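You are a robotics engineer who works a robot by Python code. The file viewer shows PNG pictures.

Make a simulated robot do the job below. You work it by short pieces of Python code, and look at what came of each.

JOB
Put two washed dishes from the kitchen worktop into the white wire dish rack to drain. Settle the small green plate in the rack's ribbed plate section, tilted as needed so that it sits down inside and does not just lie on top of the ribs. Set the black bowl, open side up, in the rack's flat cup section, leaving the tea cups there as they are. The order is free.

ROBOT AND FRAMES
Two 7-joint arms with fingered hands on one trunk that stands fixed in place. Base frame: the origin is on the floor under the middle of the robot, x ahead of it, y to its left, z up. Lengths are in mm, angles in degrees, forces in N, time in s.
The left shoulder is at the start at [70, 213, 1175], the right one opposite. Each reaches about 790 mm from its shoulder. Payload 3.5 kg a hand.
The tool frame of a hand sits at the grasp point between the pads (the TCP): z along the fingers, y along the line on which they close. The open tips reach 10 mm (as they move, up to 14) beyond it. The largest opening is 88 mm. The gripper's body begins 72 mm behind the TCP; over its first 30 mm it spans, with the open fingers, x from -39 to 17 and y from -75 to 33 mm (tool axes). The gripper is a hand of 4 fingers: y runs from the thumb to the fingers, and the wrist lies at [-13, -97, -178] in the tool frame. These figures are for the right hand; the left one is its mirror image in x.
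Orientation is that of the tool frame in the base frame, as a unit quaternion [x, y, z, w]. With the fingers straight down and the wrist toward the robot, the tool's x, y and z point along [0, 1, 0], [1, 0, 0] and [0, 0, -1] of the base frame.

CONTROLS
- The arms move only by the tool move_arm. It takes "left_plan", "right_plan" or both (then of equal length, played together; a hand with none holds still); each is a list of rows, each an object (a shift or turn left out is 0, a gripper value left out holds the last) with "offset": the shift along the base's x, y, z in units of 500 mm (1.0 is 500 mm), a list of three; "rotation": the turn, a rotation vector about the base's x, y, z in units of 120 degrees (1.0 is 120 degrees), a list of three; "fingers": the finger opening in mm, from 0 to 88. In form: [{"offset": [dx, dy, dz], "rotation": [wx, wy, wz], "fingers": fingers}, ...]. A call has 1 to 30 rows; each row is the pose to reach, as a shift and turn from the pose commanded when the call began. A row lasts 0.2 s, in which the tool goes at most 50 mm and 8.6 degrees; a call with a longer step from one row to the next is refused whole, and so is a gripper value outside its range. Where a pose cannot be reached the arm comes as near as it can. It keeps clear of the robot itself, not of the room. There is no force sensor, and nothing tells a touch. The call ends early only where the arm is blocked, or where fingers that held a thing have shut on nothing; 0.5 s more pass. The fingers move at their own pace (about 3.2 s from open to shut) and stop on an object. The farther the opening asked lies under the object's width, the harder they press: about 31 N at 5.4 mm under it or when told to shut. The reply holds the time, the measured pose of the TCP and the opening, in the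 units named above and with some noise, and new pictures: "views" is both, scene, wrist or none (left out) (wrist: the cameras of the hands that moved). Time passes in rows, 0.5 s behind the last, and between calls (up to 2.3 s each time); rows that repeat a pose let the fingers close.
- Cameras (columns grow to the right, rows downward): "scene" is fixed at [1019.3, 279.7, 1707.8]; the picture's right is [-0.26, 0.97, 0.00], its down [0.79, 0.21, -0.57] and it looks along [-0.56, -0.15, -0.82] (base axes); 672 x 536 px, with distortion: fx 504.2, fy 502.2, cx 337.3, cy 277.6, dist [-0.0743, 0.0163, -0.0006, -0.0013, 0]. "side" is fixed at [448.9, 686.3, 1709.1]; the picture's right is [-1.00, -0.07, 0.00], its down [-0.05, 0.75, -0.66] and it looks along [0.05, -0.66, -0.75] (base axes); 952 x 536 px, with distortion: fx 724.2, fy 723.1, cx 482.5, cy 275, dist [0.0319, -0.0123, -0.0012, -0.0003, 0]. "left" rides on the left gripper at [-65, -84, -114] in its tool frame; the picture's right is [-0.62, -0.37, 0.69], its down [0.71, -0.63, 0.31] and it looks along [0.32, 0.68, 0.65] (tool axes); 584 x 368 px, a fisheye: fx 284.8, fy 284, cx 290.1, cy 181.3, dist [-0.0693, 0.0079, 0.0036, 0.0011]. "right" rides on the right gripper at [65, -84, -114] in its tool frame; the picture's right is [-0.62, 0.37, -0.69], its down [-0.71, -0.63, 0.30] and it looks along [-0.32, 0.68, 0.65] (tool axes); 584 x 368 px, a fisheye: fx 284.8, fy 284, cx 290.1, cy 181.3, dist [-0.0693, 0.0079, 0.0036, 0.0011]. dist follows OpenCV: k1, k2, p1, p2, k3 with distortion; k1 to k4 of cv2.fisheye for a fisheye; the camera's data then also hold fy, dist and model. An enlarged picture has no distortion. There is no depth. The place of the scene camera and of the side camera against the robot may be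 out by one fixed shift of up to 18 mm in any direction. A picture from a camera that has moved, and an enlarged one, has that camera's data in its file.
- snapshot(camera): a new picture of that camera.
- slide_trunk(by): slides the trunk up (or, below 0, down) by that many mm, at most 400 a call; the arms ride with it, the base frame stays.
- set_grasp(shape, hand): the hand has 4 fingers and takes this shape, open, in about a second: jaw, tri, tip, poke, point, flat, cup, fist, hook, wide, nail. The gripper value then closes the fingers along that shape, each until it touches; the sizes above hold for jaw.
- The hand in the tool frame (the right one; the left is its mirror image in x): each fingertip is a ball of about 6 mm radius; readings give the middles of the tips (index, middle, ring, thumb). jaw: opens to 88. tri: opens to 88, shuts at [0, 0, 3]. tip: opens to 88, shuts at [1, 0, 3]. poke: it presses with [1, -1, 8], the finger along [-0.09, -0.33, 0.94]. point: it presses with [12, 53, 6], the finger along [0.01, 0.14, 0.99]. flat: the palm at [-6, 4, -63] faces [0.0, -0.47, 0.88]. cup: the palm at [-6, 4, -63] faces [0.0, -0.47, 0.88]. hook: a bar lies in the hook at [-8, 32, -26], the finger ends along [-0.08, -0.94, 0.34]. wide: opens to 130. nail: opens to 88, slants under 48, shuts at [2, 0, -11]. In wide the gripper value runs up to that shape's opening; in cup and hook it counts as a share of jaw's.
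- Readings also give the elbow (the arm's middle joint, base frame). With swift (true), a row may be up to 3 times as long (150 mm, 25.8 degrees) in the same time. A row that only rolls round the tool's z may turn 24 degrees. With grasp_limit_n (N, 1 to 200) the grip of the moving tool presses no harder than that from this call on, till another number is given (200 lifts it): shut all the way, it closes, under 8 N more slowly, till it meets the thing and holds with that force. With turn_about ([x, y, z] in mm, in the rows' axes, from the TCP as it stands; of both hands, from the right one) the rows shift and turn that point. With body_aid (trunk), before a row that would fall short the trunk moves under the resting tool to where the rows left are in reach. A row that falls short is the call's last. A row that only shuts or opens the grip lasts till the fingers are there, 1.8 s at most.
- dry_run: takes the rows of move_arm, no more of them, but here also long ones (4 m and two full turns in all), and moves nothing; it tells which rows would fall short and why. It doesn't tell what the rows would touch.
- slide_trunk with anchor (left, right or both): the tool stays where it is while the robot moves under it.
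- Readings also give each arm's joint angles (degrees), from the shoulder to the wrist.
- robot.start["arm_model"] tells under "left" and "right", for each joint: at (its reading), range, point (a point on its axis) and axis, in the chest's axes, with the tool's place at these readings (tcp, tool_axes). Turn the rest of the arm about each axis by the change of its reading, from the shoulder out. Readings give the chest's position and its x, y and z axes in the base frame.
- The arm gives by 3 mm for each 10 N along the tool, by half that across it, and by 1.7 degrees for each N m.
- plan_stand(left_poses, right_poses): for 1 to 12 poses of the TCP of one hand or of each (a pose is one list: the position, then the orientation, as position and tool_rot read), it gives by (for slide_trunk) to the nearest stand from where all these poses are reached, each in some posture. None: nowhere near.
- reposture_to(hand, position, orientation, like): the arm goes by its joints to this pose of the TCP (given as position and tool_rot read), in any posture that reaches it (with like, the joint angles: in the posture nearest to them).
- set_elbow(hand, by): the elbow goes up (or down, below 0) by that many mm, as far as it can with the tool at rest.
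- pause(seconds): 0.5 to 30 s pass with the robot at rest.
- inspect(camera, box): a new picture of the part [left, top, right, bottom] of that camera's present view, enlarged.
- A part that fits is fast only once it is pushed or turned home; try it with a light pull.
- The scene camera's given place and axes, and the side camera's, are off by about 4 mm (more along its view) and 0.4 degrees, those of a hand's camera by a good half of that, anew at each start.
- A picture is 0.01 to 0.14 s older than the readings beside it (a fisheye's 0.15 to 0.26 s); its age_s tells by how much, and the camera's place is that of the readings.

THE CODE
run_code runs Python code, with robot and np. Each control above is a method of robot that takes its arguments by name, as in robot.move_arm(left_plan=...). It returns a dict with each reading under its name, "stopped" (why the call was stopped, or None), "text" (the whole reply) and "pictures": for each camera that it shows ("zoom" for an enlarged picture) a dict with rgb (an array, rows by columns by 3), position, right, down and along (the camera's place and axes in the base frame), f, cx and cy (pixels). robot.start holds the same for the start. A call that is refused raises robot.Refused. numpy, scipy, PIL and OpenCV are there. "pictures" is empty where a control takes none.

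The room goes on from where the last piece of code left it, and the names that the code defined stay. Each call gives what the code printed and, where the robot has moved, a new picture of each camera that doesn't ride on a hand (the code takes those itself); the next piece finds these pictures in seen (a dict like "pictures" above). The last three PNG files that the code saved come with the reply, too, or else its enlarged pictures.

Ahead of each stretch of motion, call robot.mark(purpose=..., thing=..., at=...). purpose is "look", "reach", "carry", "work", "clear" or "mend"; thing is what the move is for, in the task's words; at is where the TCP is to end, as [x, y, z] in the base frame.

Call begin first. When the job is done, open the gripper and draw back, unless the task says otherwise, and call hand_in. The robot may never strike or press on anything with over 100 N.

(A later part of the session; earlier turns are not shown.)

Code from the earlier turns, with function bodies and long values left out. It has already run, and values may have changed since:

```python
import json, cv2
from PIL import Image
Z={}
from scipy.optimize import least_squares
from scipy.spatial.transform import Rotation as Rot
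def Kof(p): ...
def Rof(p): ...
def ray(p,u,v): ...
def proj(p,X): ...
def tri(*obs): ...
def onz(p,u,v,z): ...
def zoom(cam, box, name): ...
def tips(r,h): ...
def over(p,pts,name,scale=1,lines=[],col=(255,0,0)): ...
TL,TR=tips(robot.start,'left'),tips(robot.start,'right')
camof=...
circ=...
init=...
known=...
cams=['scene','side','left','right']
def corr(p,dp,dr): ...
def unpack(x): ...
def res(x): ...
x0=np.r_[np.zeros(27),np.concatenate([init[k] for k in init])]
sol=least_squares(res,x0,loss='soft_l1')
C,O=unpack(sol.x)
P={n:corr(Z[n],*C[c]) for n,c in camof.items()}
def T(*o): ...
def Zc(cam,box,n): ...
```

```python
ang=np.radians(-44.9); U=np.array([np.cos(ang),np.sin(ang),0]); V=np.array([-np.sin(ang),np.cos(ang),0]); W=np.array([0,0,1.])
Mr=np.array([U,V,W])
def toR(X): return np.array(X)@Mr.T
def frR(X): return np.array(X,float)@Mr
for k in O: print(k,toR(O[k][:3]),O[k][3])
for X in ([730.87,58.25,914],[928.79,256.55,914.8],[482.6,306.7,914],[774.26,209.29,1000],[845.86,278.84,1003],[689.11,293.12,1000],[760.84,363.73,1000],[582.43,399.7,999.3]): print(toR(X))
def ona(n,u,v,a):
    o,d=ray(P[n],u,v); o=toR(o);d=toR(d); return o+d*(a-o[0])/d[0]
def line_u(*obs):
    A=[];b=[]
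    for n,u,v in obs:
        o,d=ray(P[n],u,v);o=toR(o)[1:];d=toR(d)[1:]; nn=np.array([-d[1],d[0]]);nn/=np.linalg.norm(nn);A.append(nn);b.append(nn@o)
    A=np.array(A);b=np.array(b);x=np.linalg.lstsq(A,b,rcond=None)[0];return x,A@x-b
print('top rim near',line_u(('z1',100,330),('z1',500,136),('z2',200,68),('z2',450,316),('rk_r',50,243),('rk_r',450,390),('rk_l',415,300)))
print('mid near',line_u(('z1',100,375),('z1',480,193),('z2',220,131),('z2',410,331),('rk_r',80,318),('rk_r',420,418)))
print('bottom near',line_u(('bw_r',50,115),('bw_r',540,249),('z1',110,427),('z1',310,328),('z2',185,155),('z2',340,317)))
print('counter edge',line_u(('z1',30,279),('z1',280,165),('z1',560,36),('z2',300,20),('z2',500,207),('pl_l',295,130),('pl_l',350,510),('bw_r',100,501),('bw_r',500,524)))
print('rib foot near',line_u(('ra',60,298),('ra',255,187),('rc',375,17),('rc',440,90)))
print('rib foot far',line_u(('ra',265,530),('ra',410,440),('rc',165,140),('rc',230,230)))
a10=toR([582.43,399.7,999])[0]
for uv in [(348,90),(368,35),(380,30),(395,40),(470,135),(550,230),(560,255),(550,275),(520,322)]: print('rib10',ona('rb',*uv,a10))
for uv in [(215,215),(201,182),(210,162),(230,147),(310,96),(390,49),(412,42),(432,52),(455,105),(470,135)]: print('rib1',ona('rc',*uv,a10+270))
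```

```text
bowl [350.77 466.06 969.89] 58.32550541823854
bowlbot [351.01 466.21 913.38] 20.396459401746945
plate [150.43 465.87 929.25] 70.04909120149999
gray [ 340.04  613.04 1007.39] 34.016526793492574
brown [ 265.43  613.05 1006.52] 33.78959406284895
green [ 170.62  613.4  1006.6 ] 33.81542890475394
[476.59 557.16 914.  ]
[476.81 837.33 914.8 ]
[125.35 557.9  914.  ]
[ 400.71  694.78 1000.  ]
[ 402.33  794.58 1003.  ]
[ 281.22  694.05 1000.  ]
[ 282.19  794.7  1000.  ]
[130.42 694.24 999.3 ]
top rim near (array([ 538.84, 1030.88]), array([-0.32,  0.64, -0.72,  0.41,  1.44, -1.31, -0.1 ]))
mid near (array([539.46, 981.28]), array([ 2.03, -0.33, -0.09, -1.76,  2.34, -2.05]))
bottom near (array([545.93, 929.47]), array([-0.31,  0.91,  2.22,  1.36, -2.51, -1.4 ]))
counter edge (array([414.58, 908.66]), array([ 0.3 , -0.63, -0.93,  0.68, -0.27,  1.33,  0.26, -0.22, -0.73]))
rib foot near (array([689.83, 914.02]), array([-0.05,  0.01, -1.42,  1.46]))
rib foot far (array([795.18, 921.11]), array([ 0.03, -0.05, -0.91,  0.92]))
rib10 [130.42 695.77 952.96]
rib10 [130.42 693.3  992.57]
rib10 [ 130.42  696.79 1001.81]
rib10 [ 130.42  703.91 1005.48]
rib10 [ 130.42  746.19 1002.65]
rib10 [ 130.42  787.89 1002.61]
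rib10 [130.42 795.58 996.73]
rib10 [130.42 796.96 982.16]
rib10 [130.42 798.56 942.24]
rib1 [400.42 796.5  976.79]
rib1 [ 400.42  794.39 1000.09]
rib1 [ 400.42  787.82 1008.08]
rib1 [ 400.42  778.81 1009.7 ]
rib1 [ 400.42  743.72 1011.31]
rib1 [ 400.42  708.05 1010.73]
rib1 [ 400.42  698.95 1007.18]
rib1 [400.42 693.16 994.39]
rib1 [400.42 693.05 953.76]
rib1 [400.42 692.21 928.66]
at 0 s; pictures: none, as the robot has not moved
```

```python
def rrect(a0,a1,b0,b1,z,r):
    pts=[]
    for (ca,cb,t0) in [(a1-r,b1-r,0),(a0+r,b1-r,90),(a0+r,b0+r,180),(a1-r,b0+r,270)]:
        for t in np.radians(np.linspace(t0,t0+90,6)): pts.append([ca+r*np.cos(t),cb+r*np.sin(t),z])
    pts.append(pts[0]); return np.array(pts)
def dens(L,s=4):
    L=np.array(L,float);out=[L[0]]
    for a,b in zip(L[:-1],L[1:]):
        n=max(1,int(np.linalg.norm(b-a)/s)); out+=list(a+(b-a)*np.arange(1,n+1)[:,None]/n)
    return np.array(out)
print('top rim',[toR(onz(P['z3'],u,v,1031)) for u,v in [(100,365),(520,155),(450,403)]],[toR(onz(P['rk_sd'],u,v,1031)) for u,v in [(300,122),(170,393),(740,476)]])
print('bottom',[toR(onz(P['rk_sd'],u,v,927)) for u,v in [(300,238),(470,177),(370,232),(240,300)]],[toR(onz(P['rb'],u,v,927)) for u,v in [(600,320)]])
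print('floor wires',[toR(onz(P['ra'],u,v,930)) for u,v in [(20,500),(80,425),(225,383),(300,340),(370,298),(430,245),(500,205)]])
print('floor wires',[toR(onz(P['rb'],u,v,930)) for u,v in [(280,510),(350,490),(430,455),(500,412),(560,370)]])
RACK=[rrect(75,526,539,856,1031,25),rrect(112,490,546,848,927,20)]
ribs=[130.6+30*i for i in range(10)]
for a in ribs:
    RACK.append([[a,692,930],[a,694,996],[a,698,1004],[a,705,1007],[a,784,1007],[a,791,1004],[a,795,996],[a,797,930]])
for a in ribs+[445,475]:
    RACK.append([[a,539,1031],[a,544,945],[a,548,934],[a,558,930],[a,837,930],[a,847,934],[a,851,945],[a,856,1031]])
for b in (612,692,797): RACK.append([[112,b,927],[490,b,927]])
RL=[frR(dens(L)) for L in RACK]
over(P['z3'],[],'o1',2,RL); over(P['rk_sd'],[],'o2',1.5,RL); over(P['rk_l'],[],'o3',2,RL);
```

```text
top rim [array([ 508.43,  695.51, 1031.  ]), array([  92.67,  713.81, 1031.  ]), array([ 287.71,  855.67, 1031.  ])] [array([ 512.73,  699.38, 1031.  ]), array([ 364.32,  856.18, 1031.  ]), array([  96.84,  629.26, 1031.  ])]
bottom [array([506.73, 736.31, 927.  ]), array([472.33, 606.83, 927.  ]), array([476.43, 693.01, 927.  ]), array([484.21, 794.91, 927.  ])] [array([ 96.03, 810.42, 927.  ])]
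floor wires [array([474.83, 747.4 , 930.  ]), array([445.53, 736.12, 930.  ]), array([395.14, 748.85, 930.  ]), array([364.72, 749.35, 930.  ]), array([335.33, 749.27, 930.  ]), array([306.14, 744.09, 930.  ]), array([275.75, 744.56, 930.  ])]
floor wires [array([244.48, 807.5 , 930.  ]), array([218.55, 814.26, 930.  ]), array([185.7 , 818.68, 930.  ]), array([153.38, 819.11, 930.  ]), array([123.74, 818.01, 930.  ])]
at 0 s; pictures: o1.png, o2.png, o3.png
```

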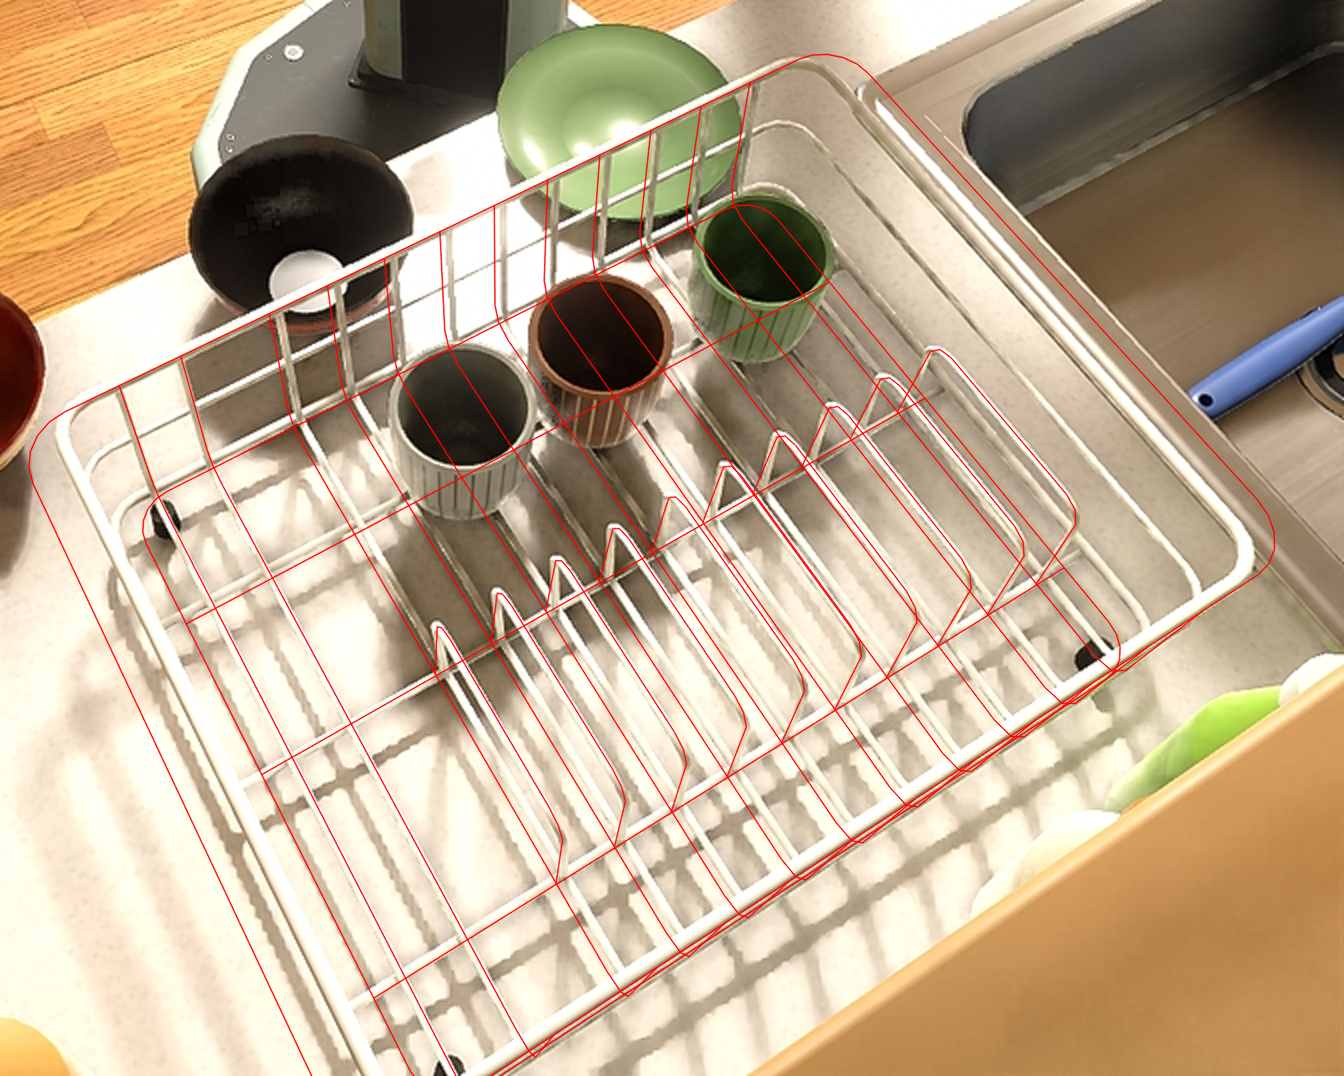

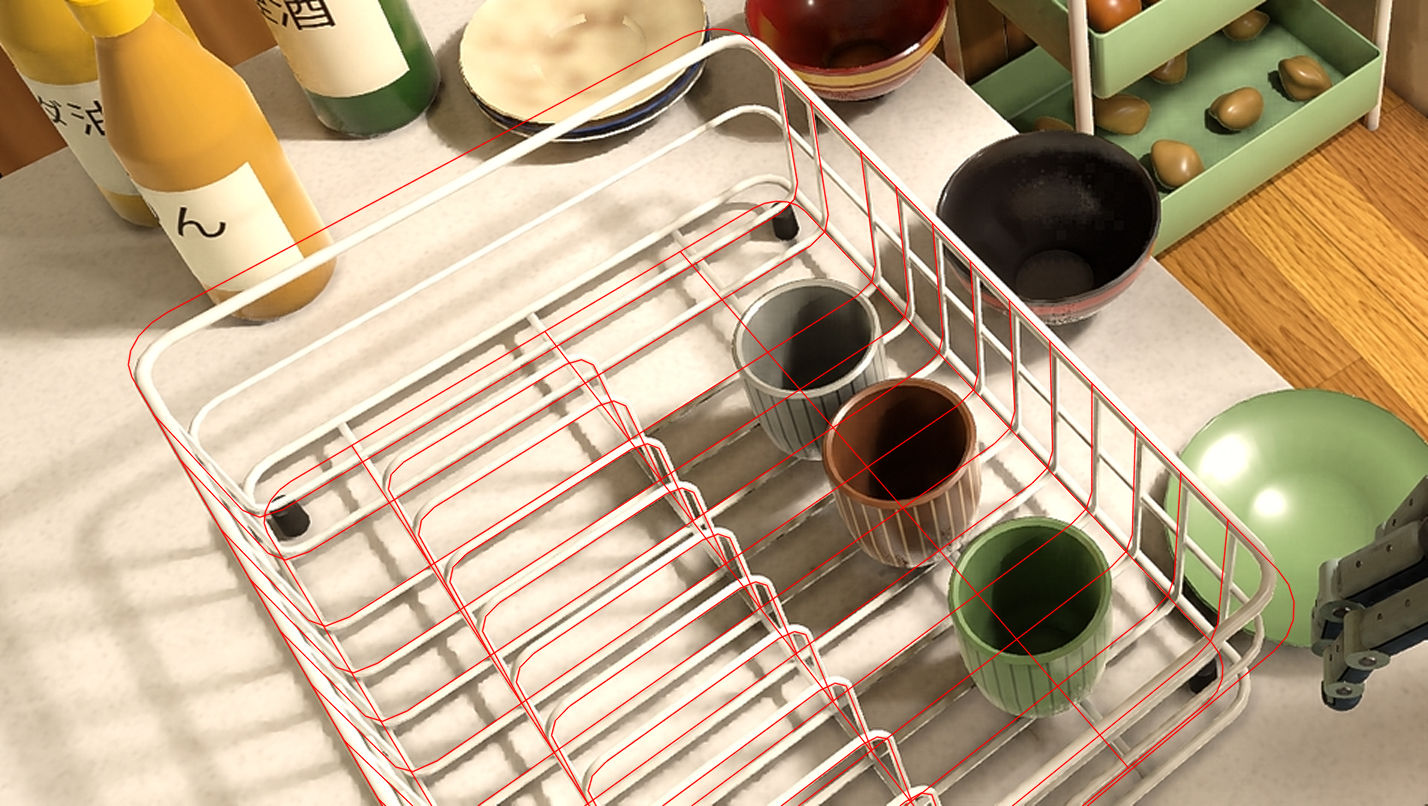

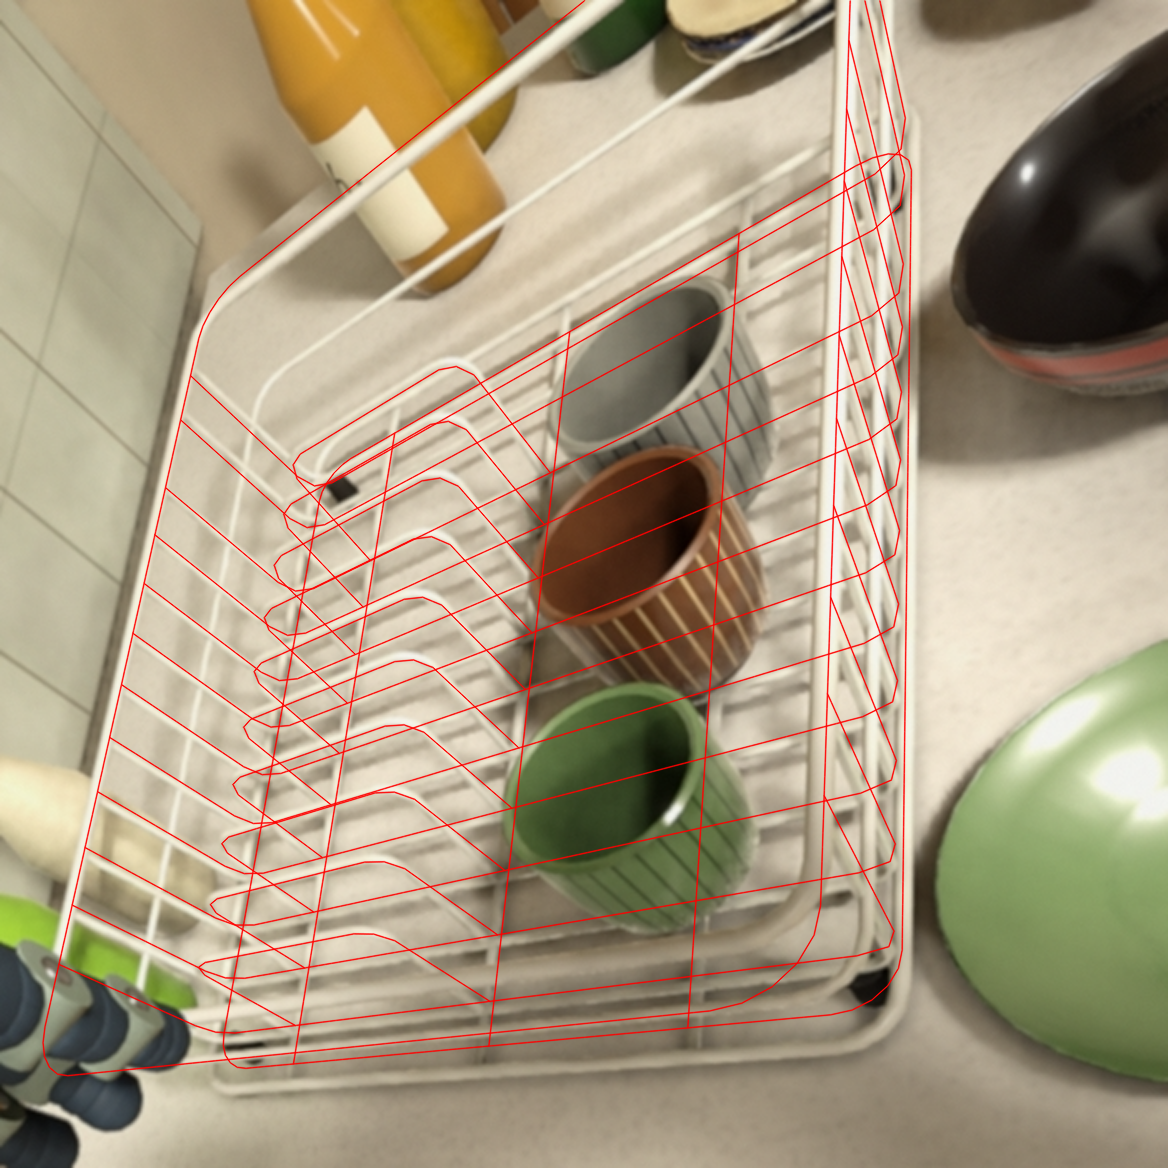

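```python
def fitcirc(d,x0):
    def f(o):
        return [np.hypot(*(onz(P[n],u,v,o[2])[:2]-o[:2]))-o[3] for n,pts in d.items() for u,v in pts]
    s=least_squares(f,x0); return s.x,np.std(s.fun)
print('well',fitcirc({'pl_sc':[(203,280),(320,202),(240,222),(400,218)],'pl_sd':[(470,197),(585,290),(545,225)],'pl_l':[(258,335),(195,297),(175,385),(125,350)]},[435,224,915,30]))
for n,u,v in [('pl_sc',310,118),('pl_sc',470,178),('pl_sc',108,240)]:
    print([ (z,round(float(np.hypot(*(onz(P[n],u,v,z)[:2]-O['plate'][:2]))),1)) for z in (918,921,924)])
AM=robot.start['arm_model']
CH0=np.array(robot.start['chest position']); CHA=np.array(robot.start['chest axes'])
def fk(h,q,ch=None,full=False):
    m=AM[h]; ch=CH0 if ch is None else np.array(ch)
    Rm=np.eye(3); t=np.zeros(3); pts=[]
    for i in range(7):
        p=np.array(m['point'][i]); ax=np.array(m['axis'][i]); pts.append(Rm@p+t)
        Ri=cv2.Rodrigues(ax/np.linalg.norm(ax)*np.radians(q[i]-m['at'][i]))[0]
        t=t+Rm@(p-Ri@p); Rm=Rm@Ri
    X=CHA.T@(Rm@np.array(m['tcp'])+t)+ch; Rt=CHA.T@Rm@np.array(m['tool_axes']).T
    if full: return X,Rt,np.array(pts)@CHA+ch
    return X,Rt
def ik(h,X,Rt,q0,ch=None,w=0.01):
    rg=np.array(AM[h]['range']); q0=np.clip(q0,rg[:,0]+.1,rg[:,1]-.1)
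    def f(q):
        x,r=fk(h,q,ch); return np.r_[x-X,np.degrees(Rot.from_matrix(r@Rt.T).as_rotvec())*3,w*(q-q0)]
    s=least_squares(f,q0,bounds=(rg[:,0],rg[:,1]),max_nfev=60); return s.x,np.linalg.norm(s.fun[:6])
def margin(h,q):
    rg=np.array(AM[h]['range']); return np.minimum(q-rg[:,0],rg[:,1]-q).min()
print(fk('left',AM['left']['at'],full=True))
def Rzy(z,y):
    z=np.array(z,float);z/=np.linalg.norm(z);y=np.array(y,float);y-=z*(y@z);y/=np.linalg.norm(y);return np.c_[np.cross(y,z),y,z]
PC=O['plate'][:3].copy()
def plate_grasp(yaw,slope,r=56,z=921):
    d=np.array([np.cos(np.radians(yaw)),np.sin(np.radians(yaw)),0]); s=np.radians(slope)
    X=PC-d*r; X[2]=z
    return X,Rzy(d*np.cos(s)-W*np.sin(s),W)
np.set_printoptions(precision=1)
rng=np.random.default_rng(0)
for yaw in (45,35,25):
  for dz in (100,0,-100):
    X,Rt=plate_grasp(yaw,25); rg=np.array(AM['left']['range']); out=[]
    for k in range(8):
        q,e=ik('left',X,Rt,np.array(AM['left']['at']) if k==0 else rng.uniform(rg[:,0],rg[:,1]),CH0+[0,0,dz])
        if e<1: out.append((margin('left',q),q))
    out.sort(key=lambda a:-a[0])
    print(yaw,dz,len(out))
    for m,q in out[:3]: print('   ',round(m),q,fk('left',q,CH0+[0,0,dz],True)[2][[3,5]].ravel())
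```

```text
well (array([434.22, 225.88, 919.02,  29.29]), np.float64(1.5787187006364962))
[(918, 59.2), (921, 56.8), (924, 54.3)]
[(918, 58.1), (921, 56.1), (924, 54.2)]
[(918, 57.0), (921, 56.5), (924, 56.2)]
(array([ 378.84,  411.41, 1189.28]), array([[ 0.,  1.,  0.],
       [ 1., -0.,  0.],
       [-0.,  0., -1.]]), array([[  69.7 ,  144.8 , 1174.25],
       [  69.7 ,  212.3 , 1174.3 ],
       [  98.58,  200.76, 1257.15],
       [ 174.71,  201.59, 1451.28],
       [ 218.1 ,  414.76, 1400.24],
       [ 281.63,  424.04, 1366.99],
       [ 314.83,  424.11, 1323.12]]))
45 100 0
45 0 1
    0 [-11.6  -5.8 132.4 110.9 -84.  -23.7 161.6] [ 30.2 161.4 884.9 243.8  50.3 908.4]
45 -100 0
35 100 2
    0 [ -13.9    2.3  133.5   92.3  -84.   -21.6 -171.9] [ 18.1 202.9 982.4 216.6  86.2 908.4]
    0 [ -14.     2.2  133.7   92.4  -83.7  -21.8 -172. ] [ 17.5 202.4 982.6 216.6  86.2 908.3]
35 0 1
    0 [-12.7   7.4 126.1 119.  -84.  -17.  163.5] [ 21.5 226.8 882.1 216.6  86.2 908.4]
35 -100 1
    0 [ -5.5   4.7 119.8 139.3 -84.  -14.1 136.4] [ 55.9 211.6 778.1 216.6  86.2 908.3]
25 100 0
25 0 0
25 -100 0
at 0 s; pictures: none, as the robot has not moved
```

```python
def plate_tool(cen,rad,nrm,slope,r=55,h=-8):
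    # cen: centre of rim plane, rad: from grasp to centre, nrm: out of concave side ; thumb on concave side
    s=np.radians(slope); rad=np.array(rad,float); nrm=np.array(nrm,float)
    return np.array(cen)-rad*r+nrm*h, Rzy(rad*np.cos(s)-nrm*np.sin(s),-nrm)
def sols(X,Rt,h='left',dz=0,n=10,q0=None):
    rg=np.array(AM[h]['range']); out=[]
    for k in range(n):
        q,e=ik(h,X,Rt,(np.array(AM[h]['at']) if q0 is None else q0) if k==0 else rng.uniform(rg[:,0],rg[:,1]),CH0+[0,0,dz])
        if e<1: out.append((margin(h,q),q,k))
    out.sort(key=lambda a:-a[0]-1000*(a[2]==0))
    for m,q,k in out[:3]: print('   ',k,round(m),q,fk(h,q,CH0+[0,0,dz],True)[2][[3,5]].ravel())
    return out
for yaw in (45,30):
    d=np.array([np.cos(np.radians(yaw)),np.sin(np.radians(yaw)),0])
    print('grasp',yaw); sols(*plate_tool(PC,d,W,25))
for a in (205,295):
  for sg in (-1,1):
    for phi in (0,30):
        f=np.radians(phi); print('slot',a,sg,phi); sols(*plate_tool(frR([a,745,990]),V*np.sin(f)-W*np.cos(f),sg*U,25),n=6)
for yd in (45,55):
  for pit in (0,10):
    y=frR([np.cos(np.radians(yd)),np.sin(np.radians(yd)),0]); p=np.radians(pit)
    print('bowl',yd,pit); sols(frR([442,620,972]),Rzy(-W*np.cos(p)+y*np.sin(p),y),n=4)
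```

```text
grasp 45
    0 0 [ 141.5  -23.    24.1  131.7   25.9    1.7 -102.8] [ 256.4   86.1 1366.8  320.4   90.9 1084.2]
    8 13 [ 127.    -1.1   42.1  130.6   58.5    5.  -107.9] [ 317.8  187.  1334.5  320.4   90.9 1084.2]
    2 0 [ 110.9   11.8   60.3  129.1   84.     9.4 -110.8] [ 349.4  247.7 1266.1  320.4   90.9 1084.2]
grasp 30
    0 0 [ 142.9  -23.    19.7  140.5   19.7   16.6 -116.5] [ 252.7   88.  1371.6  289.9  125.2 1084.2]
    3 0 [ 142.9  -23.    19.7  140.5   19.7   16.6 -116.5] [ 252.8   88.  1371.6  289.9  125.2 1084.2]
    5 0 [ 142.9  -23.    19.7  140.5   19.7   16.6 -116.5] [ 252.8   88.  1371.6  289.9  125.2 1084.2]
slot 205 -1 0
    0 25 [ 97.5  41.9  42.3  27.1 -29.8 -59.5 -57.5] [ 303.1  394.9 1183.3  570.1  501.3 1165.3]
    3 30 [  98.8   43.9   66.9   31.7   21.5  -58.7 -102.2] [ 299.9  397.5 1198.6  570.2  501.3 1165.3]
slot 205 -1 30
    0 13 [117.5  17.8 -40.1  64.4 -71.5  13.9 -54.4] [ 324.   320.2 1281.8  507.1  438.1 1148.1]
    1 55 [ 112.8   62.2   52.9   78.3    6.7  -19.6 -116.6] [ 222.1  462.5 1219.5  507.2  438.1 1148.1]
    4 14 [  70.8   -8.7 -113.9   78.3   -6.1   98.3   63.8] [ 352.9  194.  1088.4  507.2  438.2 1148.1]
slot 205 1 0
slot 205 1 30
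slot 295 -1 0
slot 295 -1 30
    0 22 [110.6  10.  -38.8  50.2 -61.8  16.5 -37.5] [ 346.6  281.3 1254.5  570.9  374.6 1148.1]
    4 40 [  89.    48.8   93.4   62.6   27.3  -14.  -131.7] [ 285.7  415.4 1172.1  570.9  374.6 1148.2]
    5 0 [ -66.   139.6 -147.    64.9  -13.   -17.   -94.1] [ 294.1  391.5 1247.5  570.3  373.9 1148.7]
slot 295 1 0
slot 295 1 30
bowl 45 0
    0 15 [ 97.6  -8.3 -14.2  19.8 -10.8 -40.2  21.3] [ 363.8  176.5 1185.1  653.6  139.7 1149.8]
    2 12 [ 94.7  -8.    9.3  13.7  16.6 -42.3  -9.5] [ 362.5  166.4 1169.7  653.7  139.6 1149.8]
bowl 45 10
    0 4 [106.2 -18.6 -32.3  46.3 -19.2 -12.2  36.5] [ 349.8  133.  1230.4  624.3  139.6 1130.3]
    2 32 [ 91.4   8.5  88.   33.9  46.6  16.6 -70.4] [ 365.7  227.5 1180.8  624.4  139.6 1130.3]
    3 29 [ 99.5   5.8  57.6  38.7  39.6   0.4 -45.9] [ 364.2  217.8 1208.   624.3  139.6 1130.3]
bowl 55 0
    0 12 [ 96.1 -10.8 -18.   17.2  -6.1 -44.1  30.5] [ 362.5  165.9 1177.9  652.9  122.7 1149.8]
    1 11 [ 94.2 -10.  -22.2  13.1 -11.2 -45.6  36.1] [ 363.3  171.8 1169.1  652.8  122.7 1149.8]
bowl 55 10
    0 1 [105.2 -22.  -34.3  45.4 -13.3 -18.   45.9] [ 345.8  116.9 1224.7  624.1  117.5 1130.3]
    1 24 [ 94.5   1.2  74.3  27.2  49.4  13.  -53.1] [ 365.   190.7 1189.5  624.1  117.5 1130.3]
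    3 0 [  68.7    4.5  146.6   44.    20.3   62.8 -125.4] [ 353.7  219.4 1089.4  624.2  117.5 1130.4]
at 0 s; pictures: none, as the robot has not moved
```

```python
def topview(p,z,c=PC,half=85,s=4):
    g=np.arange(-half,half,1/s); A,B=np.meshgrid(g,-g); c=toR(c)
    X=frR(np.c_[A.ravel()+c[0],B.ravel()+c[1],np.full(A.size,z)])
    uv=proj(p,X).astype(np.float32).reshape(*A.shape,2)
    return cv2.remap(p['rgb'],uv[...,0],uv[...,1],cv2.INTER_CUBIC)
Zc('right',[0,75,75,185],'pl_r')
ims=[]
for n in ('pl_sc','pl_sd','pl_l','pl_r'):
    t=topview(P[n],929); g=cv2.GaussianBlur(t[...,1].astype(float),(0,0),2.5); hp=g-cv2.GaussianBlur(g,(0,0),14)
    ims.append(np.clip(128+hp*25,0,255).astype(np.uint8))
Image.fromarray(np.vstack([np.hstack(ims[:2]),np.hstack(ims[2:])])).save('enh.png')
ims=[topview(P[n],908,half=110,s=3) for n in ('z1','z2','pl_l','pl_r')]
Image.fromarray(np.vstack([np.hstack(ims[:2]),np.hstack(ims[2:])])).save('edge.png')
```

```text
at 0 s; pictures: pl_r.png, enh.png, edge.png
```

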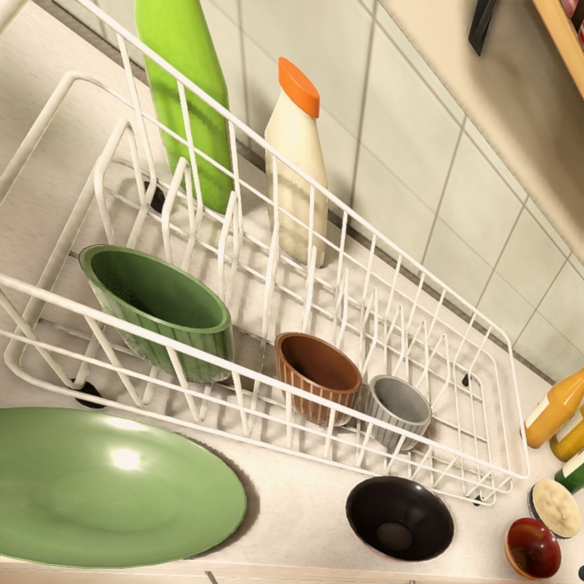

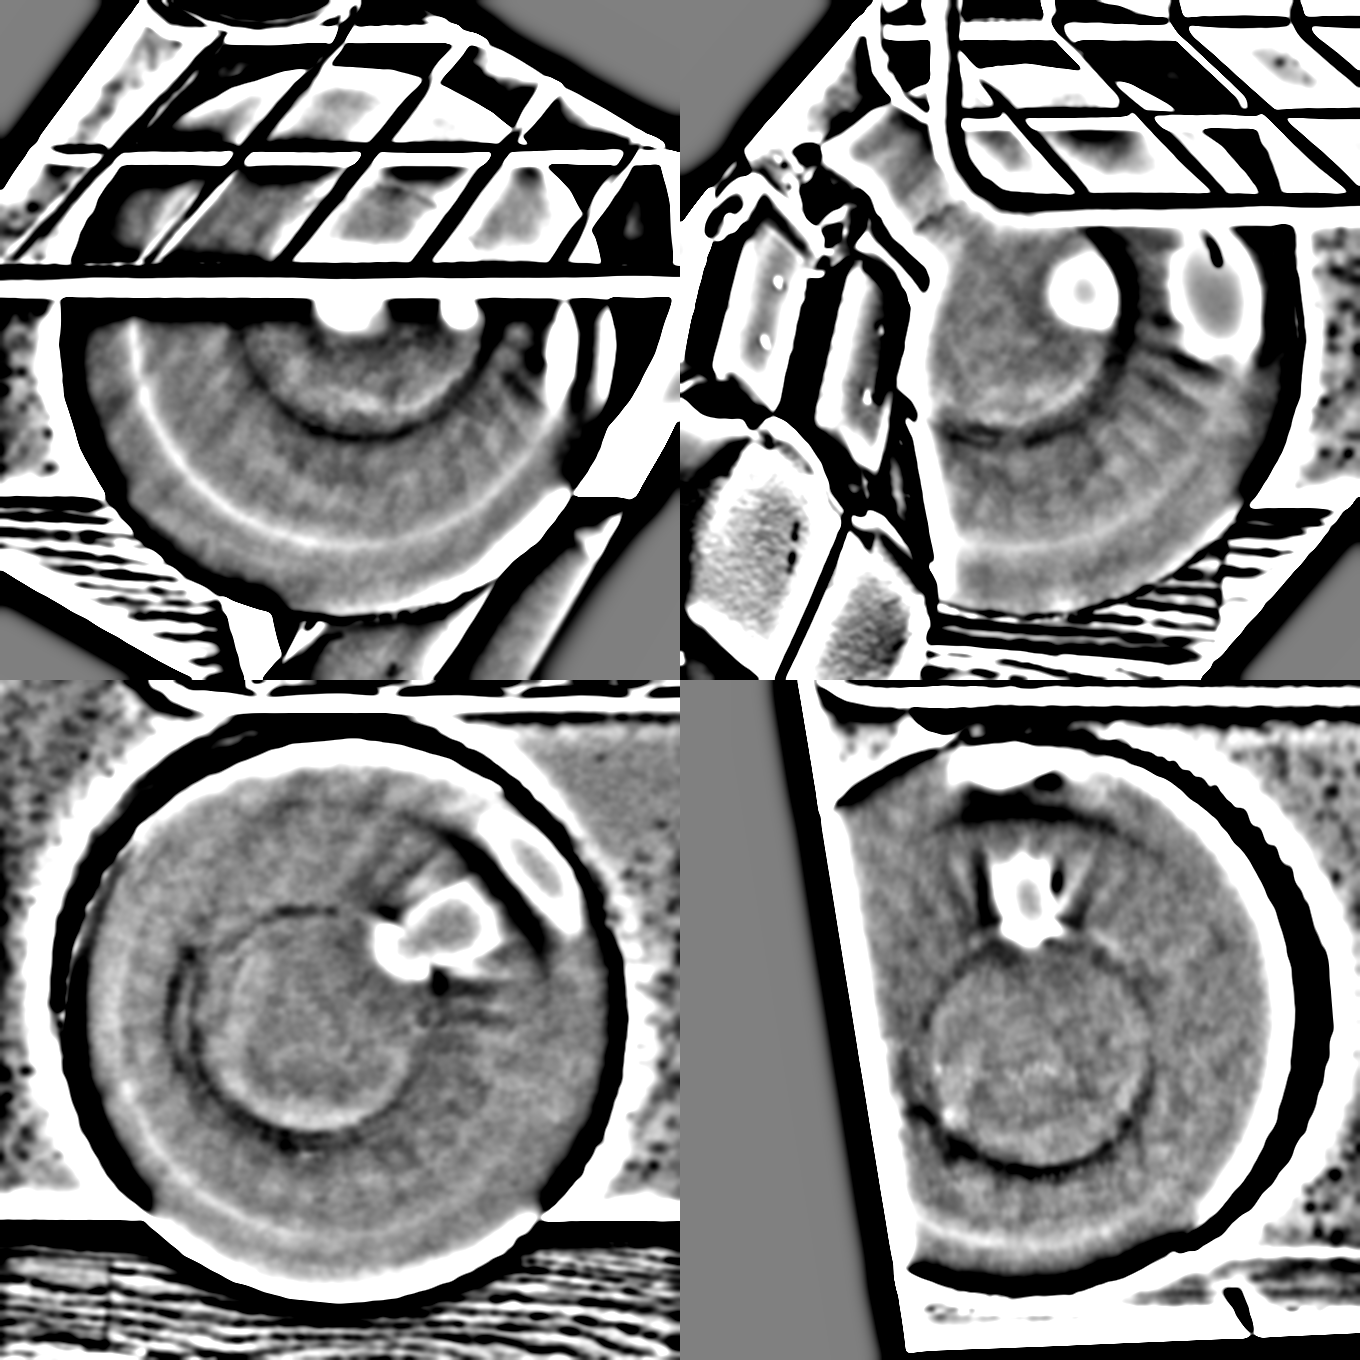

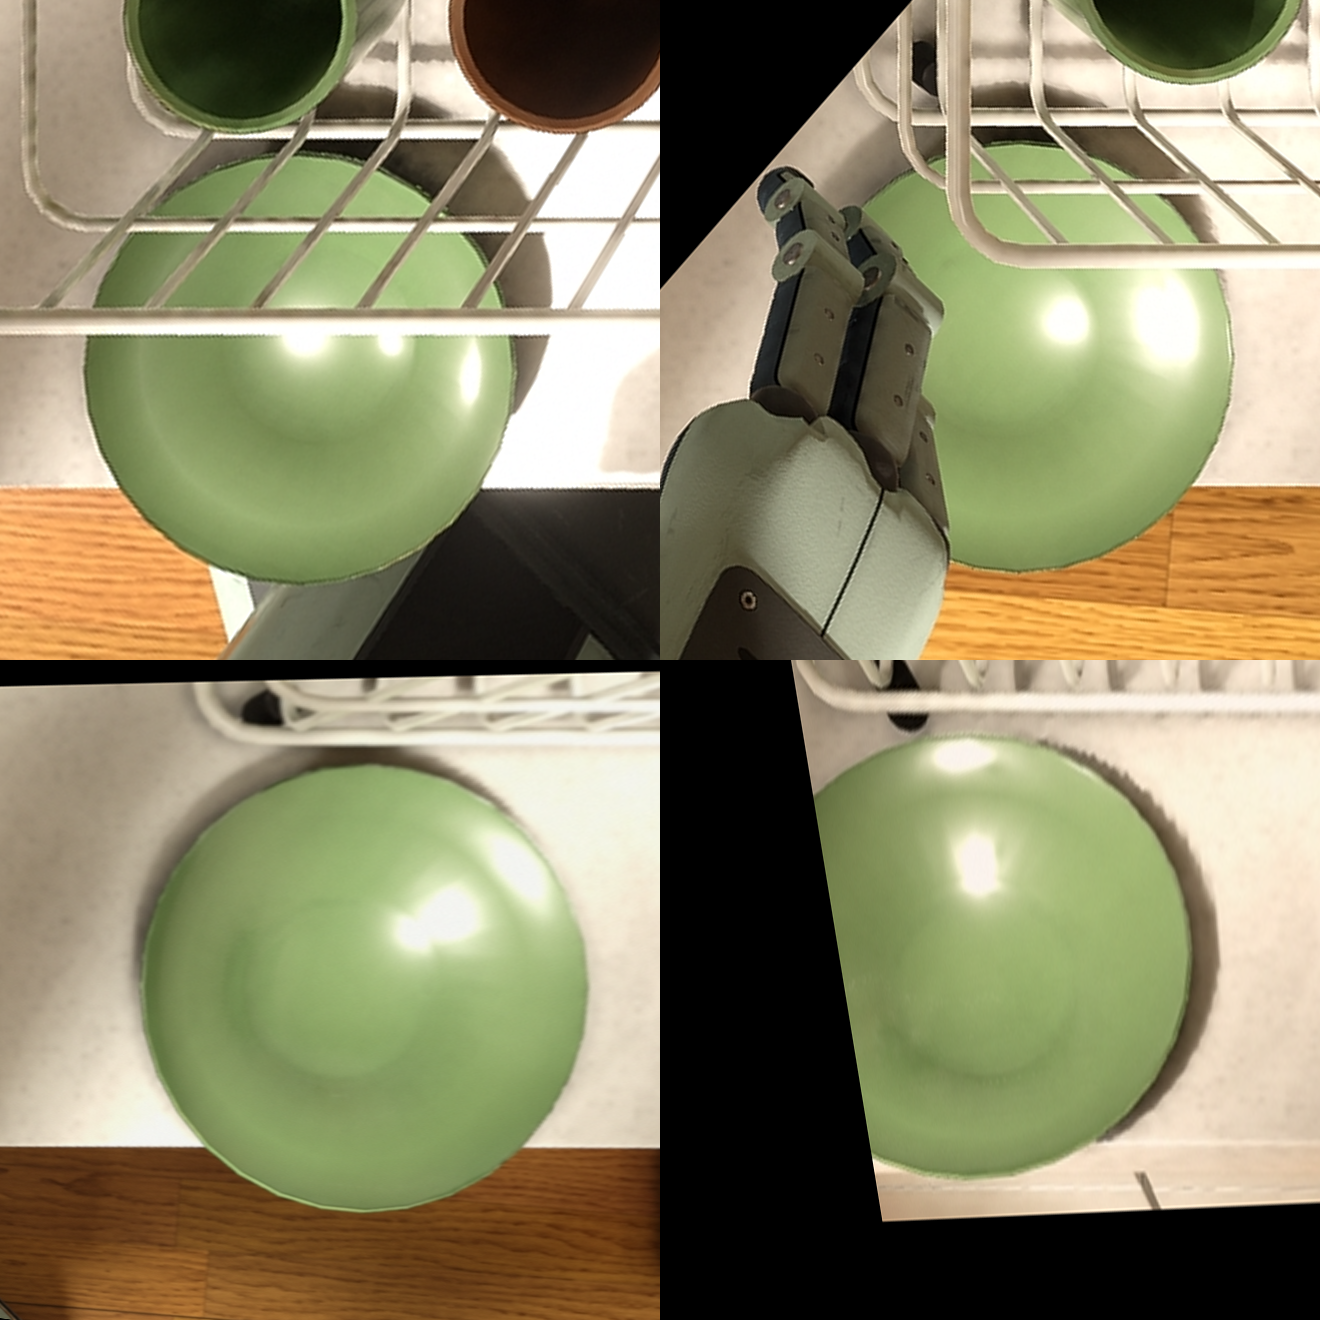

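```python
from scipy.spatial.transform import Slerp
CMD={'X':np.array(robot.start['left_position'],float),'R':Rot.from_quat(robot.start['left_tool_rot']).as_matrix()}
LAST=robot.start
def rows_of(path):
    rows=[];px,pr=CMD['X'],CMD['R'];mx=[0,0]
    for X,Rm,f in path:
        r={'offset':((X-CMD['X'])/500).tolist(),'rotation':(np.degrees(Rot.from_matrix(Rm@CMD['R'].T).as_rotvec())/120).tolist()}
        if f is not None: r['fingers']=float(f)
        mx=[max(mx[0],np.linalg.norm(X-px)),max(mx[1],np.degrees(Rot.from_matrix(Rm@pr.T).magnitude()))];px,pr=X,Rm
        rows.append(r)
    print(len(rows),'rows; max step',np.round(mx,1)); return rows
def meas(r=None):
    r=r or LAST; return np.array(r['left_position'],float),Rot.from_quat(r['left_tool_rot']).as_matrix()
def go(path,**kw):
    global LAST
    r=robot.move_arm(left_plan=rows_of(path),**kw); LAST=r
    CMD['X'],CMD['R']=path[-1][0].copy(),path[-1][1].copy()
    X,Rm=meas(r)
    print('stopped',r['stopped'],'| pos',X,'rack',toR(X),'err',toR(X-CMD['X']),'roterr',toR(np.degrees(Rot.from_matrix(Rm@CMD['R'].T).as_rotvec())),'gap',r['left_finger_gap'])
    print('q',r['left_joint angles'],'elbow',r['left_elbow'],'chest',r['chest position'],'tips',r['left_fingertips'])
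    if r['stopped']: print(r['text'])
    return r
def bez(Pts,t):
    Pts=[np.array(p,float) for p in Pts]
    while len(Pts)>1: Pts=[a+(b-a)*t for a,b in zip(Pts[:-1],Pts[1:])]
    return Pts[0]
def ease(n,ra=3,rb=3):
    v=np.ones(n)
    for i in range(ra): v[i]=min(v[i],(i+1)/(ra+1))
    for i in range(rb): v[-1-i]=min(v[-1-i],(i+1)/(rb+1))
    return np.cumsum(v)/v.sum()
def slerp(Ra,Rb,t): return Rot.from_rotvec(Rot.from_matrix(Rb@Ra.T).as_rotvec()*t).as_matrix()@Ra
def Ryp(yaw,pit):
    y=np.array([np.cos(np.radians(yaw)),np.sin(np.radians(yaw)),0]);p=np.radians(pit)
    return Rzy(-W*np.cos(p)+y*np.sin(p),y*np.cos(p)+W*np.sin(p))
XG,RG=plate_tool(PC,V,W,20,r=59.3,h=-6.2)
XP=XG-RG[:,2]*40
print(XG,toR(XG),XP,np.degrees(Rot.from_matrix(Ryp(-134.9,-70)@RG.T).magnitude()))
X0=CMD['X']
path1=[]
for t in ease(23,2,3):
    X=bez([X0,frR([70,490,1150]),frR([150,340,1030]),XP],t)
    path1.append((X,Ryp(-134.9*t,-70*t),88-(88-32)*min(1,t*1.3)))
q=np.array(AM['left']['at'])
for X,Rm,f in path1:
    q,e=ik('left',X,Rm,q); J=fk('left',q,None,True)[2]
    print(toR(X),'cam',toR(X+Rm@[-65,-84,-114]),'wr',J[5],q,round(e,1))
print(robot.dry_run(left_plan=rows_of(path1))['text'])
```

```text
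[393.5 181.8 923. ] [150.4 406.6 923. ] [367.  155.2 936.7] 1.1177320613669455e-14
[ -16.4  558.1 1186.9] cam [ -32.3  454.9 1302.6] wr [ 289.5  423.  1366.7] [160.1  -7.1 -73.4 112.2 -67.  -27.3 -17. ] 0.0
[  -7.6  550.6 1182.6] cam [ -27.8  451.8 1301.4] wr [ 299.1  417.8 1365.9] [159.4  -7.2 -72.  111.3 -68.5 -29.5 -18.4] 0.0
[   5.4  538.7 1175.3] cam [ -19.8  446.6 1298.5] wr [ 313.8  407.1 1363.4] [158.2  -7.9 -69.9 110.3 -70.5 -32.3 -20.5] 0.0
[  18.2  525.9 1166.9] cam [ -10.7  440.6 1294.1] wr [ 328.3  393.1 1359.2] [156.7  -9.3 -67.9 109.9 -72.2 -34.6 -22.9] 0.0
[  30.6  512.7 1157.7] cam [  -0.5  433.6 1288.3] wr [ 342.3  376.  1353.4] [155.1 -11.3 -65.9 109.9 -73.7 -36.5 -25.6] 0.0
[  42.7  499.  1147.5] cam [  10.4  425.6 1281.2] wr [ 355.3  355.8 1346. ] [153.4 -13.9 -64.  110.4 -74.8 -37.8 -28.6] 0.0
[  54.4  485.  1136.6] cam [  22.   416.7 1272.8] wr [ 366.9  333.  1337.1] [151.7 -17.3 -62.1 111.2 -75.6 -38.7 -31.9] 0.0
[  65.7  471.1 1125. ] cam [  33.8  406.7 1263.2] wr [ 376.6  308.  1326.9] [150.1 -21.2 -60.4 112.2 -76.  -39.1 -35.4] 0.0
[  76.5  457.3 1112.7] cam [  45.6  395.9 1252.6] wr [ 384.2  281.1 1315.2] [153.4 -23.  -51.7 114.4 -68.4 -41.5 -40.9] 0.0
[  86.7  443.7 1099.9] cam [  57.1  384.2 1240.8] wr [ 389.4  253.  1302.3] [158.2 -23.  -40.  116.9 -57.  -43.6 -47.4] 0.0
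[  96.4  430.7 1086.6] cam [  68.   372.  1228.1] wr [ 391.9  224.3 1288.2] [161.4 -23.  -29.8 119.  -46.9 -44.3 -53.5] 0.0
[ 105.4  418.4 1072.9] cam [  78.   359.4 1214.5] wr [ 391.6  195.6 1273. ] [163.6 -23.  -20.4 120.7 -37.8 -43.9 -59.1] 0.0
[ 113.8  406.9 1058.8] cam [  86.7  346.7 1200. ] wr [ 388.5  167.7 1256.7] [164.9 -23.  -11.6 122.3 -29.2 -42.7 -64.3] 0.0
[ 121.4  396.4 1044.6] cam [  94.   334.3 1184.8] wr [ 382.7  141.1 1239.5] [165.4 -23.   -3.2 123.7 -21.  -40.8 -69. ] 0.0
[ 128.2  387.2 1030.1] cam [  99.5  322.5 1168.9] wr [ 374.3  116.6 1221.3] [165.1 -23.    4.8 125.  -12.9 -38.1 -73.4] 0.0
[ 134.2  379.3 1015.5] cam [ 103.2  311.7 1152.4] wr [ 363.5   95.  1202.4] [164.2 -23.   12.3 126.3  -4.9 -34.8 -77.5] 0.0
[ 139.4  373.  1000.9] cam [ 104.8  302.4 1135.4] wr [ 350.8   76.7 1182.9] [162.3 -23.   19.2 127.5   3.2 -30.7 -81.2] 0.0
[143.6 368.5 986.3] cam [ 104.2  295.  1117.9] wr [ 336.4   62.5 1162.7] [159.6 -23.   25.6 128.8  11.5 -25.8 -84.5] 0.0
[146.8 365.9 971.9] cam [ 101.5  289.9 1100.1] wr [ 321.    52.8 1142. ] [155.8 -23.   31.2 130.2  20.1 -20.1 -87.4] 0.0
[149.1 365.4 957.6] cam [  96.6  287.7 1082. ] wr [ 305.    48.1 1120.8] [150.8 -23.   35.9 131.8  29.1 -13.4 -89.7] 0.0
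[150.1 366.5 947.1] cam [  91.6  288.1 1068.4] wr [ 293.    48.1 1104.8] [146.2 -23.   38.7 133.   36.1  -7.8 -90.9] 0.0
[150.4 368.  940.2] cam [  87.6  289.5 1059.2] wr [ 285.2   49.9 1094. ] [142.8 -23.   40.1 133.9  40.9  -3.7 -91.5] 0.0
[150.4 369.  936.7] cam [  85.4  290.6 1054.7] wr [ 281.3   51.3 1088.6] [141.  -23.   40.6 134.3  43.4  -1.6 -91.7] 0.0
23 rows; max step [21.4  7.4]
every row is in reach
left fingertips at the last pose, as now bent (base frame): [[352.0, 148.0, 891.0], [362.0, 138.0, 889.0], [370.0, 126.0, 890.0], [379.0, 168.0, 984.0]]
at 0 s; pictures: scene, side
```

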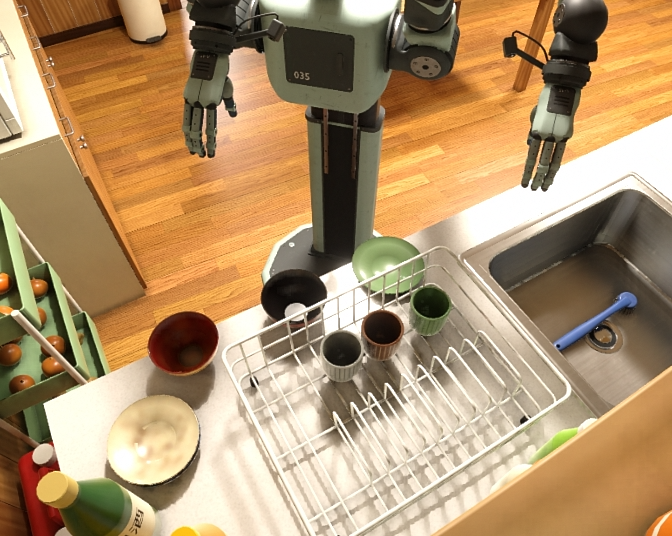

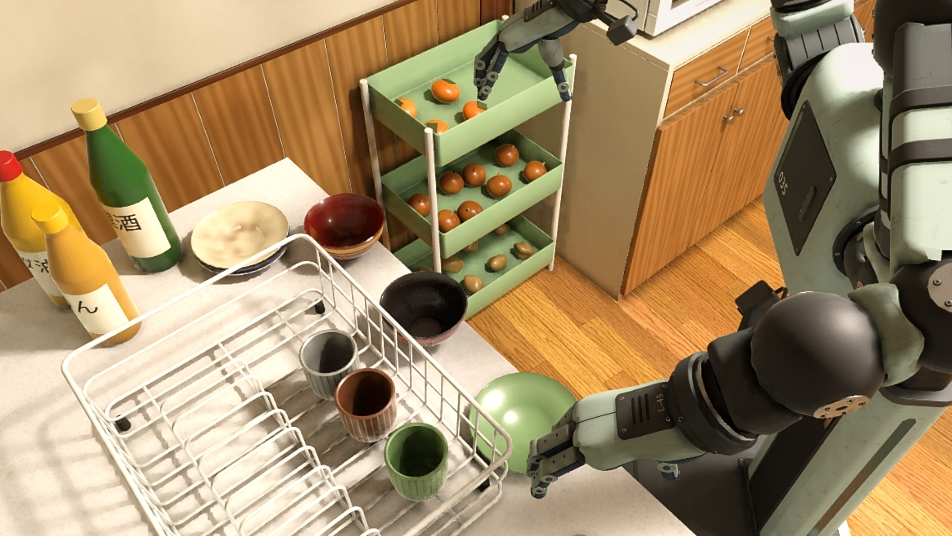

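```python
path1=[]
for t in ease(23,2,3):
    X=bez([X0,frR([40,470,1140]),frR([140,340,1020]),XP],t)
    path1.append((X,Ryp(-134.9*(t+0.25*t*(1-t)),-70*(t-0.5*t*(1-t))),88-(88-32)*min(1,t*1.3)))
rows_of(path1)
def slotpose(a,zc,phi,tilt=0):
    f=np.radians(phi); Rt=Rot.from_rotvec(-V*np.radians(tilt)).as_matrix()
    return plate_tool(frR([a,745,zc]),Rt@(V*np.sin(f)-W*np.cos(f)),Rt@(-U),20,r=59.3,h=-6.2)
for a,phi in [(226,15),(226,20),(256,20),(256,25)]:
    XA,RA=slotpose(a,1095,phi,5); XB,RB=slotpose(a,977,phi,5)
    seq=path1[3::4]+[path1[-1],(XG,RG,None),(XG+frR([0,-20,60]),RG,None),(frR([170,440,1130]),slerp(RG,RA,.3),None),(frR([200,590,1170]),slerp(RG,RA,.7),None),(XA,RA,None),(XB,RB,None)]
    print(a,phi,'TCP',toR(XB),'cam',toR(XB+RB@[-65,-84,-114]),'wrist',toR(XB+RB@[13,-97,-178]))
    print(robot.dry_run(left_plan=rows_of(seq))['text'])
```

```text
23 rows; max step [21.4  8.2]
226 15 TCP [ 227.2  729.7 1034.6] cam [ 104.6  646.6 1083. ] wrist [  64.2  707.5 1153.7]
12 rows; max step [158.1  46.1]
left hand would fall short: row 3, 4 (row 3: the arm would meet the robot's body; short by 10.0 mm and 4.0 degrees; another posture of the arm reaches the last pose; with body_aid the robot looks for a place from which the rows are in reach)
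left fingertips at the last pose, as now bent (base frame): [[701.0, 318.0, 1052.0], [711.0, 327.0, 1056.0], [719.0, 337.0, 1062.0], [646.0, 391.0, 1014.0]]
226 20 TCP [ 227.3  724.7 1033.1] cam [ 105.4  636.8 1074. ] wrist [  64.5  691.1 1149.8]
12 rows; max step [158.1  45.1]
left hand would fall short: row 3, 4 (row 3: the arm would meet the robot's body; short by 10.0 mm and 4.0 degrees; another posture of the arm reaches the last pose; with body_aid the robot looks for a place from which the rows are in reach)
left fingertips at the last pose, as now bent (base frame): [[697.0, 313.0, 1050.0], [707.0, 322.0, 1055.0], [714.0, 332.0, 1062.0], [644.0, 389.0, 1013.0]]
256 20 TCP [ 257.3  724.7 1033.1] cam [ 135.4  636.8 1074. ] wrist [  94.5  691.1 1149.8]
12 rows; max step [158.1  45.1]
left hand would fall short: row 3, 4 (row 3: the arm would meet the robot's body; short by 10.0 mm and 4.0 degrees; another posture of the arm reaches the last pose; with body_aid the robot looks for a place from which the rows are in reach)
left fingertips at the last pose, as now bent (base frame): [[718.0, 292.0, 1050.0], [728.0, 301.0, 1055.0], [735.0, 311.0, 1062.0], [665.0, 367.0, 1013.0]]
256 25 TCP [ 257.5  719.9 1031.1] cam [ 136.2  627.9 1064.2] wrist [  95.   675.1 1144.4]
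12 rows; max step [158.1  44.2]
left hand would fall short: row 3, 4 (row 3: the arm would meet the robot's body; short by 10.0 mm and 4.0 degrees; another posture of the arm reaches the last pose; with body_aid the robot looks for a place from which the rows are in reach)
left fingertips at the last pose, as now bent (base frame): [[714.0, 288.0, 1047.0], [724.0, 296.0, 1053.0], [731.0, 306.0, 1061.0], [663.0, 365.0, 1012.0]]
at 0 s; pictures: scene, side
```

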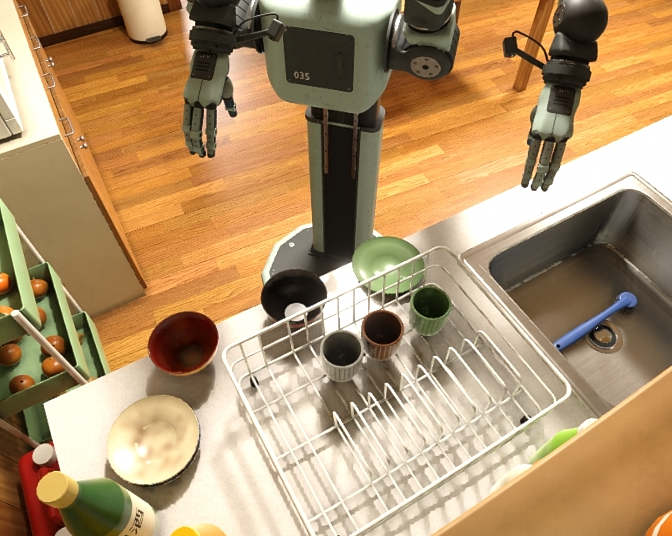

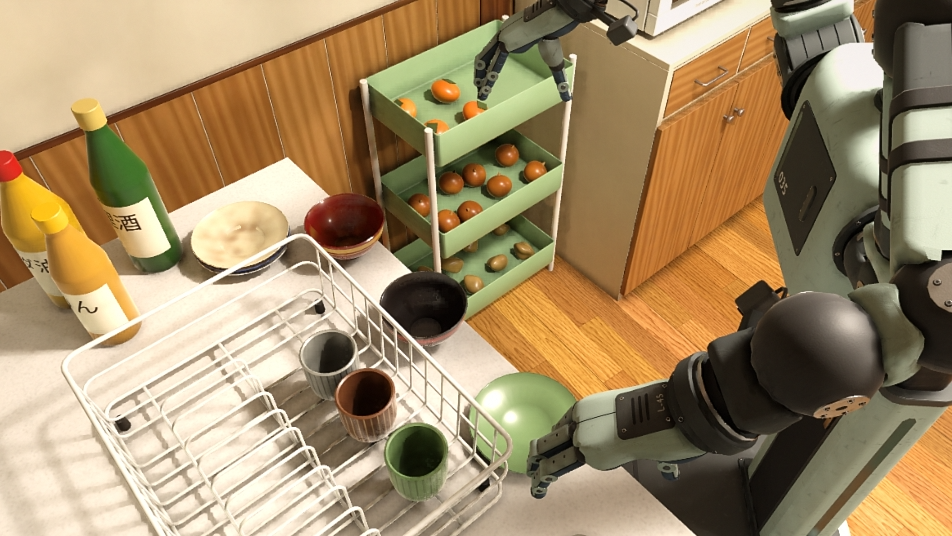

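```python
def mk1(c1,c2,ky,kp,n=23):
    return [(bez([X0,frR(c1),frR(c2),XP],t),Ryp(-134.9*(t+ky*t*(1-t)),-70*(t+kp*t*(1-t))),88-(88-32)*min(1,t*1.3)) for t in ease(n,2,3)]
XA,RA=slotpose(226,1095,15,5); XB,RB=slotpose(226,977,15,5)
rest=[(XG,RG,None),(XG+frR([0,-20,60]),RG,None),(frR([170,440,1130]),slerp(RG,RA,.3),None),(frR([200,590,1170]),slerp(RG,RA,.7),None),(XA,RA,None),(XB,RB,None)]
for args in [([70,490,1150],[150,340,1030],0,0),([40,470,1140],[140,340,1020],.25,-.5),([40,470,1140],[140,340,1020],0,0),([50,480,1110],[150,350,1000],0,0),([70,490,1120],[150,350,1010],0,-.4)]:
    print(args); print(robot.dry_run(left_plan=rows_of(mk1(*args)+rest))['text'])
```

```text
([70, 490, 1150], [150, 340, 1030], 0, 0)
29 rows; max step [158.1  46.1]
every row is in reach
left fingertips at the last pose, as now bent (base frame): [[701.0, 318.0, 1052.0], [711.0, 327.0, 1056.0], [719.0, 337.0, 1062.0], [646.0, 391.0, 1014.0]]
([40, 470, 1140], [140, 340, 1020], 0.25, -0.5)
29 rows; max step [158.1  46.1]
every row is in reach
left fingertips at the last pose, as now bent (base frame): [[701.0, 318.0, 1052.0], [711.0, 327.0, 1056.0], [719.0, 337.0, 1062.0], [646.0, 391.0, 1014.0]]
([40, 470, 1140], [140, 340, 1020], 0, 0)
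29 rows; max step [158.1  46.1]
every row is in reach
left fingertips at the last pose, as now bent (base frame): [[701.0, 318.0, 1052.0], [711.0, 327.0, 1056.0], [719.0, 337.0, 1062.0], [646.0, 391.0, 1014.0]]
([50, 480, 1110], [150, 350, 1000], 0, 0)
29 rows; max step [158.1  46.1]
every row is in reach
left fingertips at the last pose, as now bent (base frame): [[701.0, 318.0, 1052.0], [711.0, 327.0, 1056.0], [719.0, 337.0, 1062.0], [646.0, 391.0, 1014.0]]
([70, 490, 1120], [150, 350, 1010], 0, -0.4)
29 rows; max step [158.1  46.1]
every row is in reach
left fingertips at the last pose, as now bent (base frame): [[701.0, 318.0, 1052.0], [711.0, 327.0, 1056.0], [719.0, 337.0, 1062.0], [646.0, 391.0, 1014.0]]
at 0 s; pictures: scene, side
```

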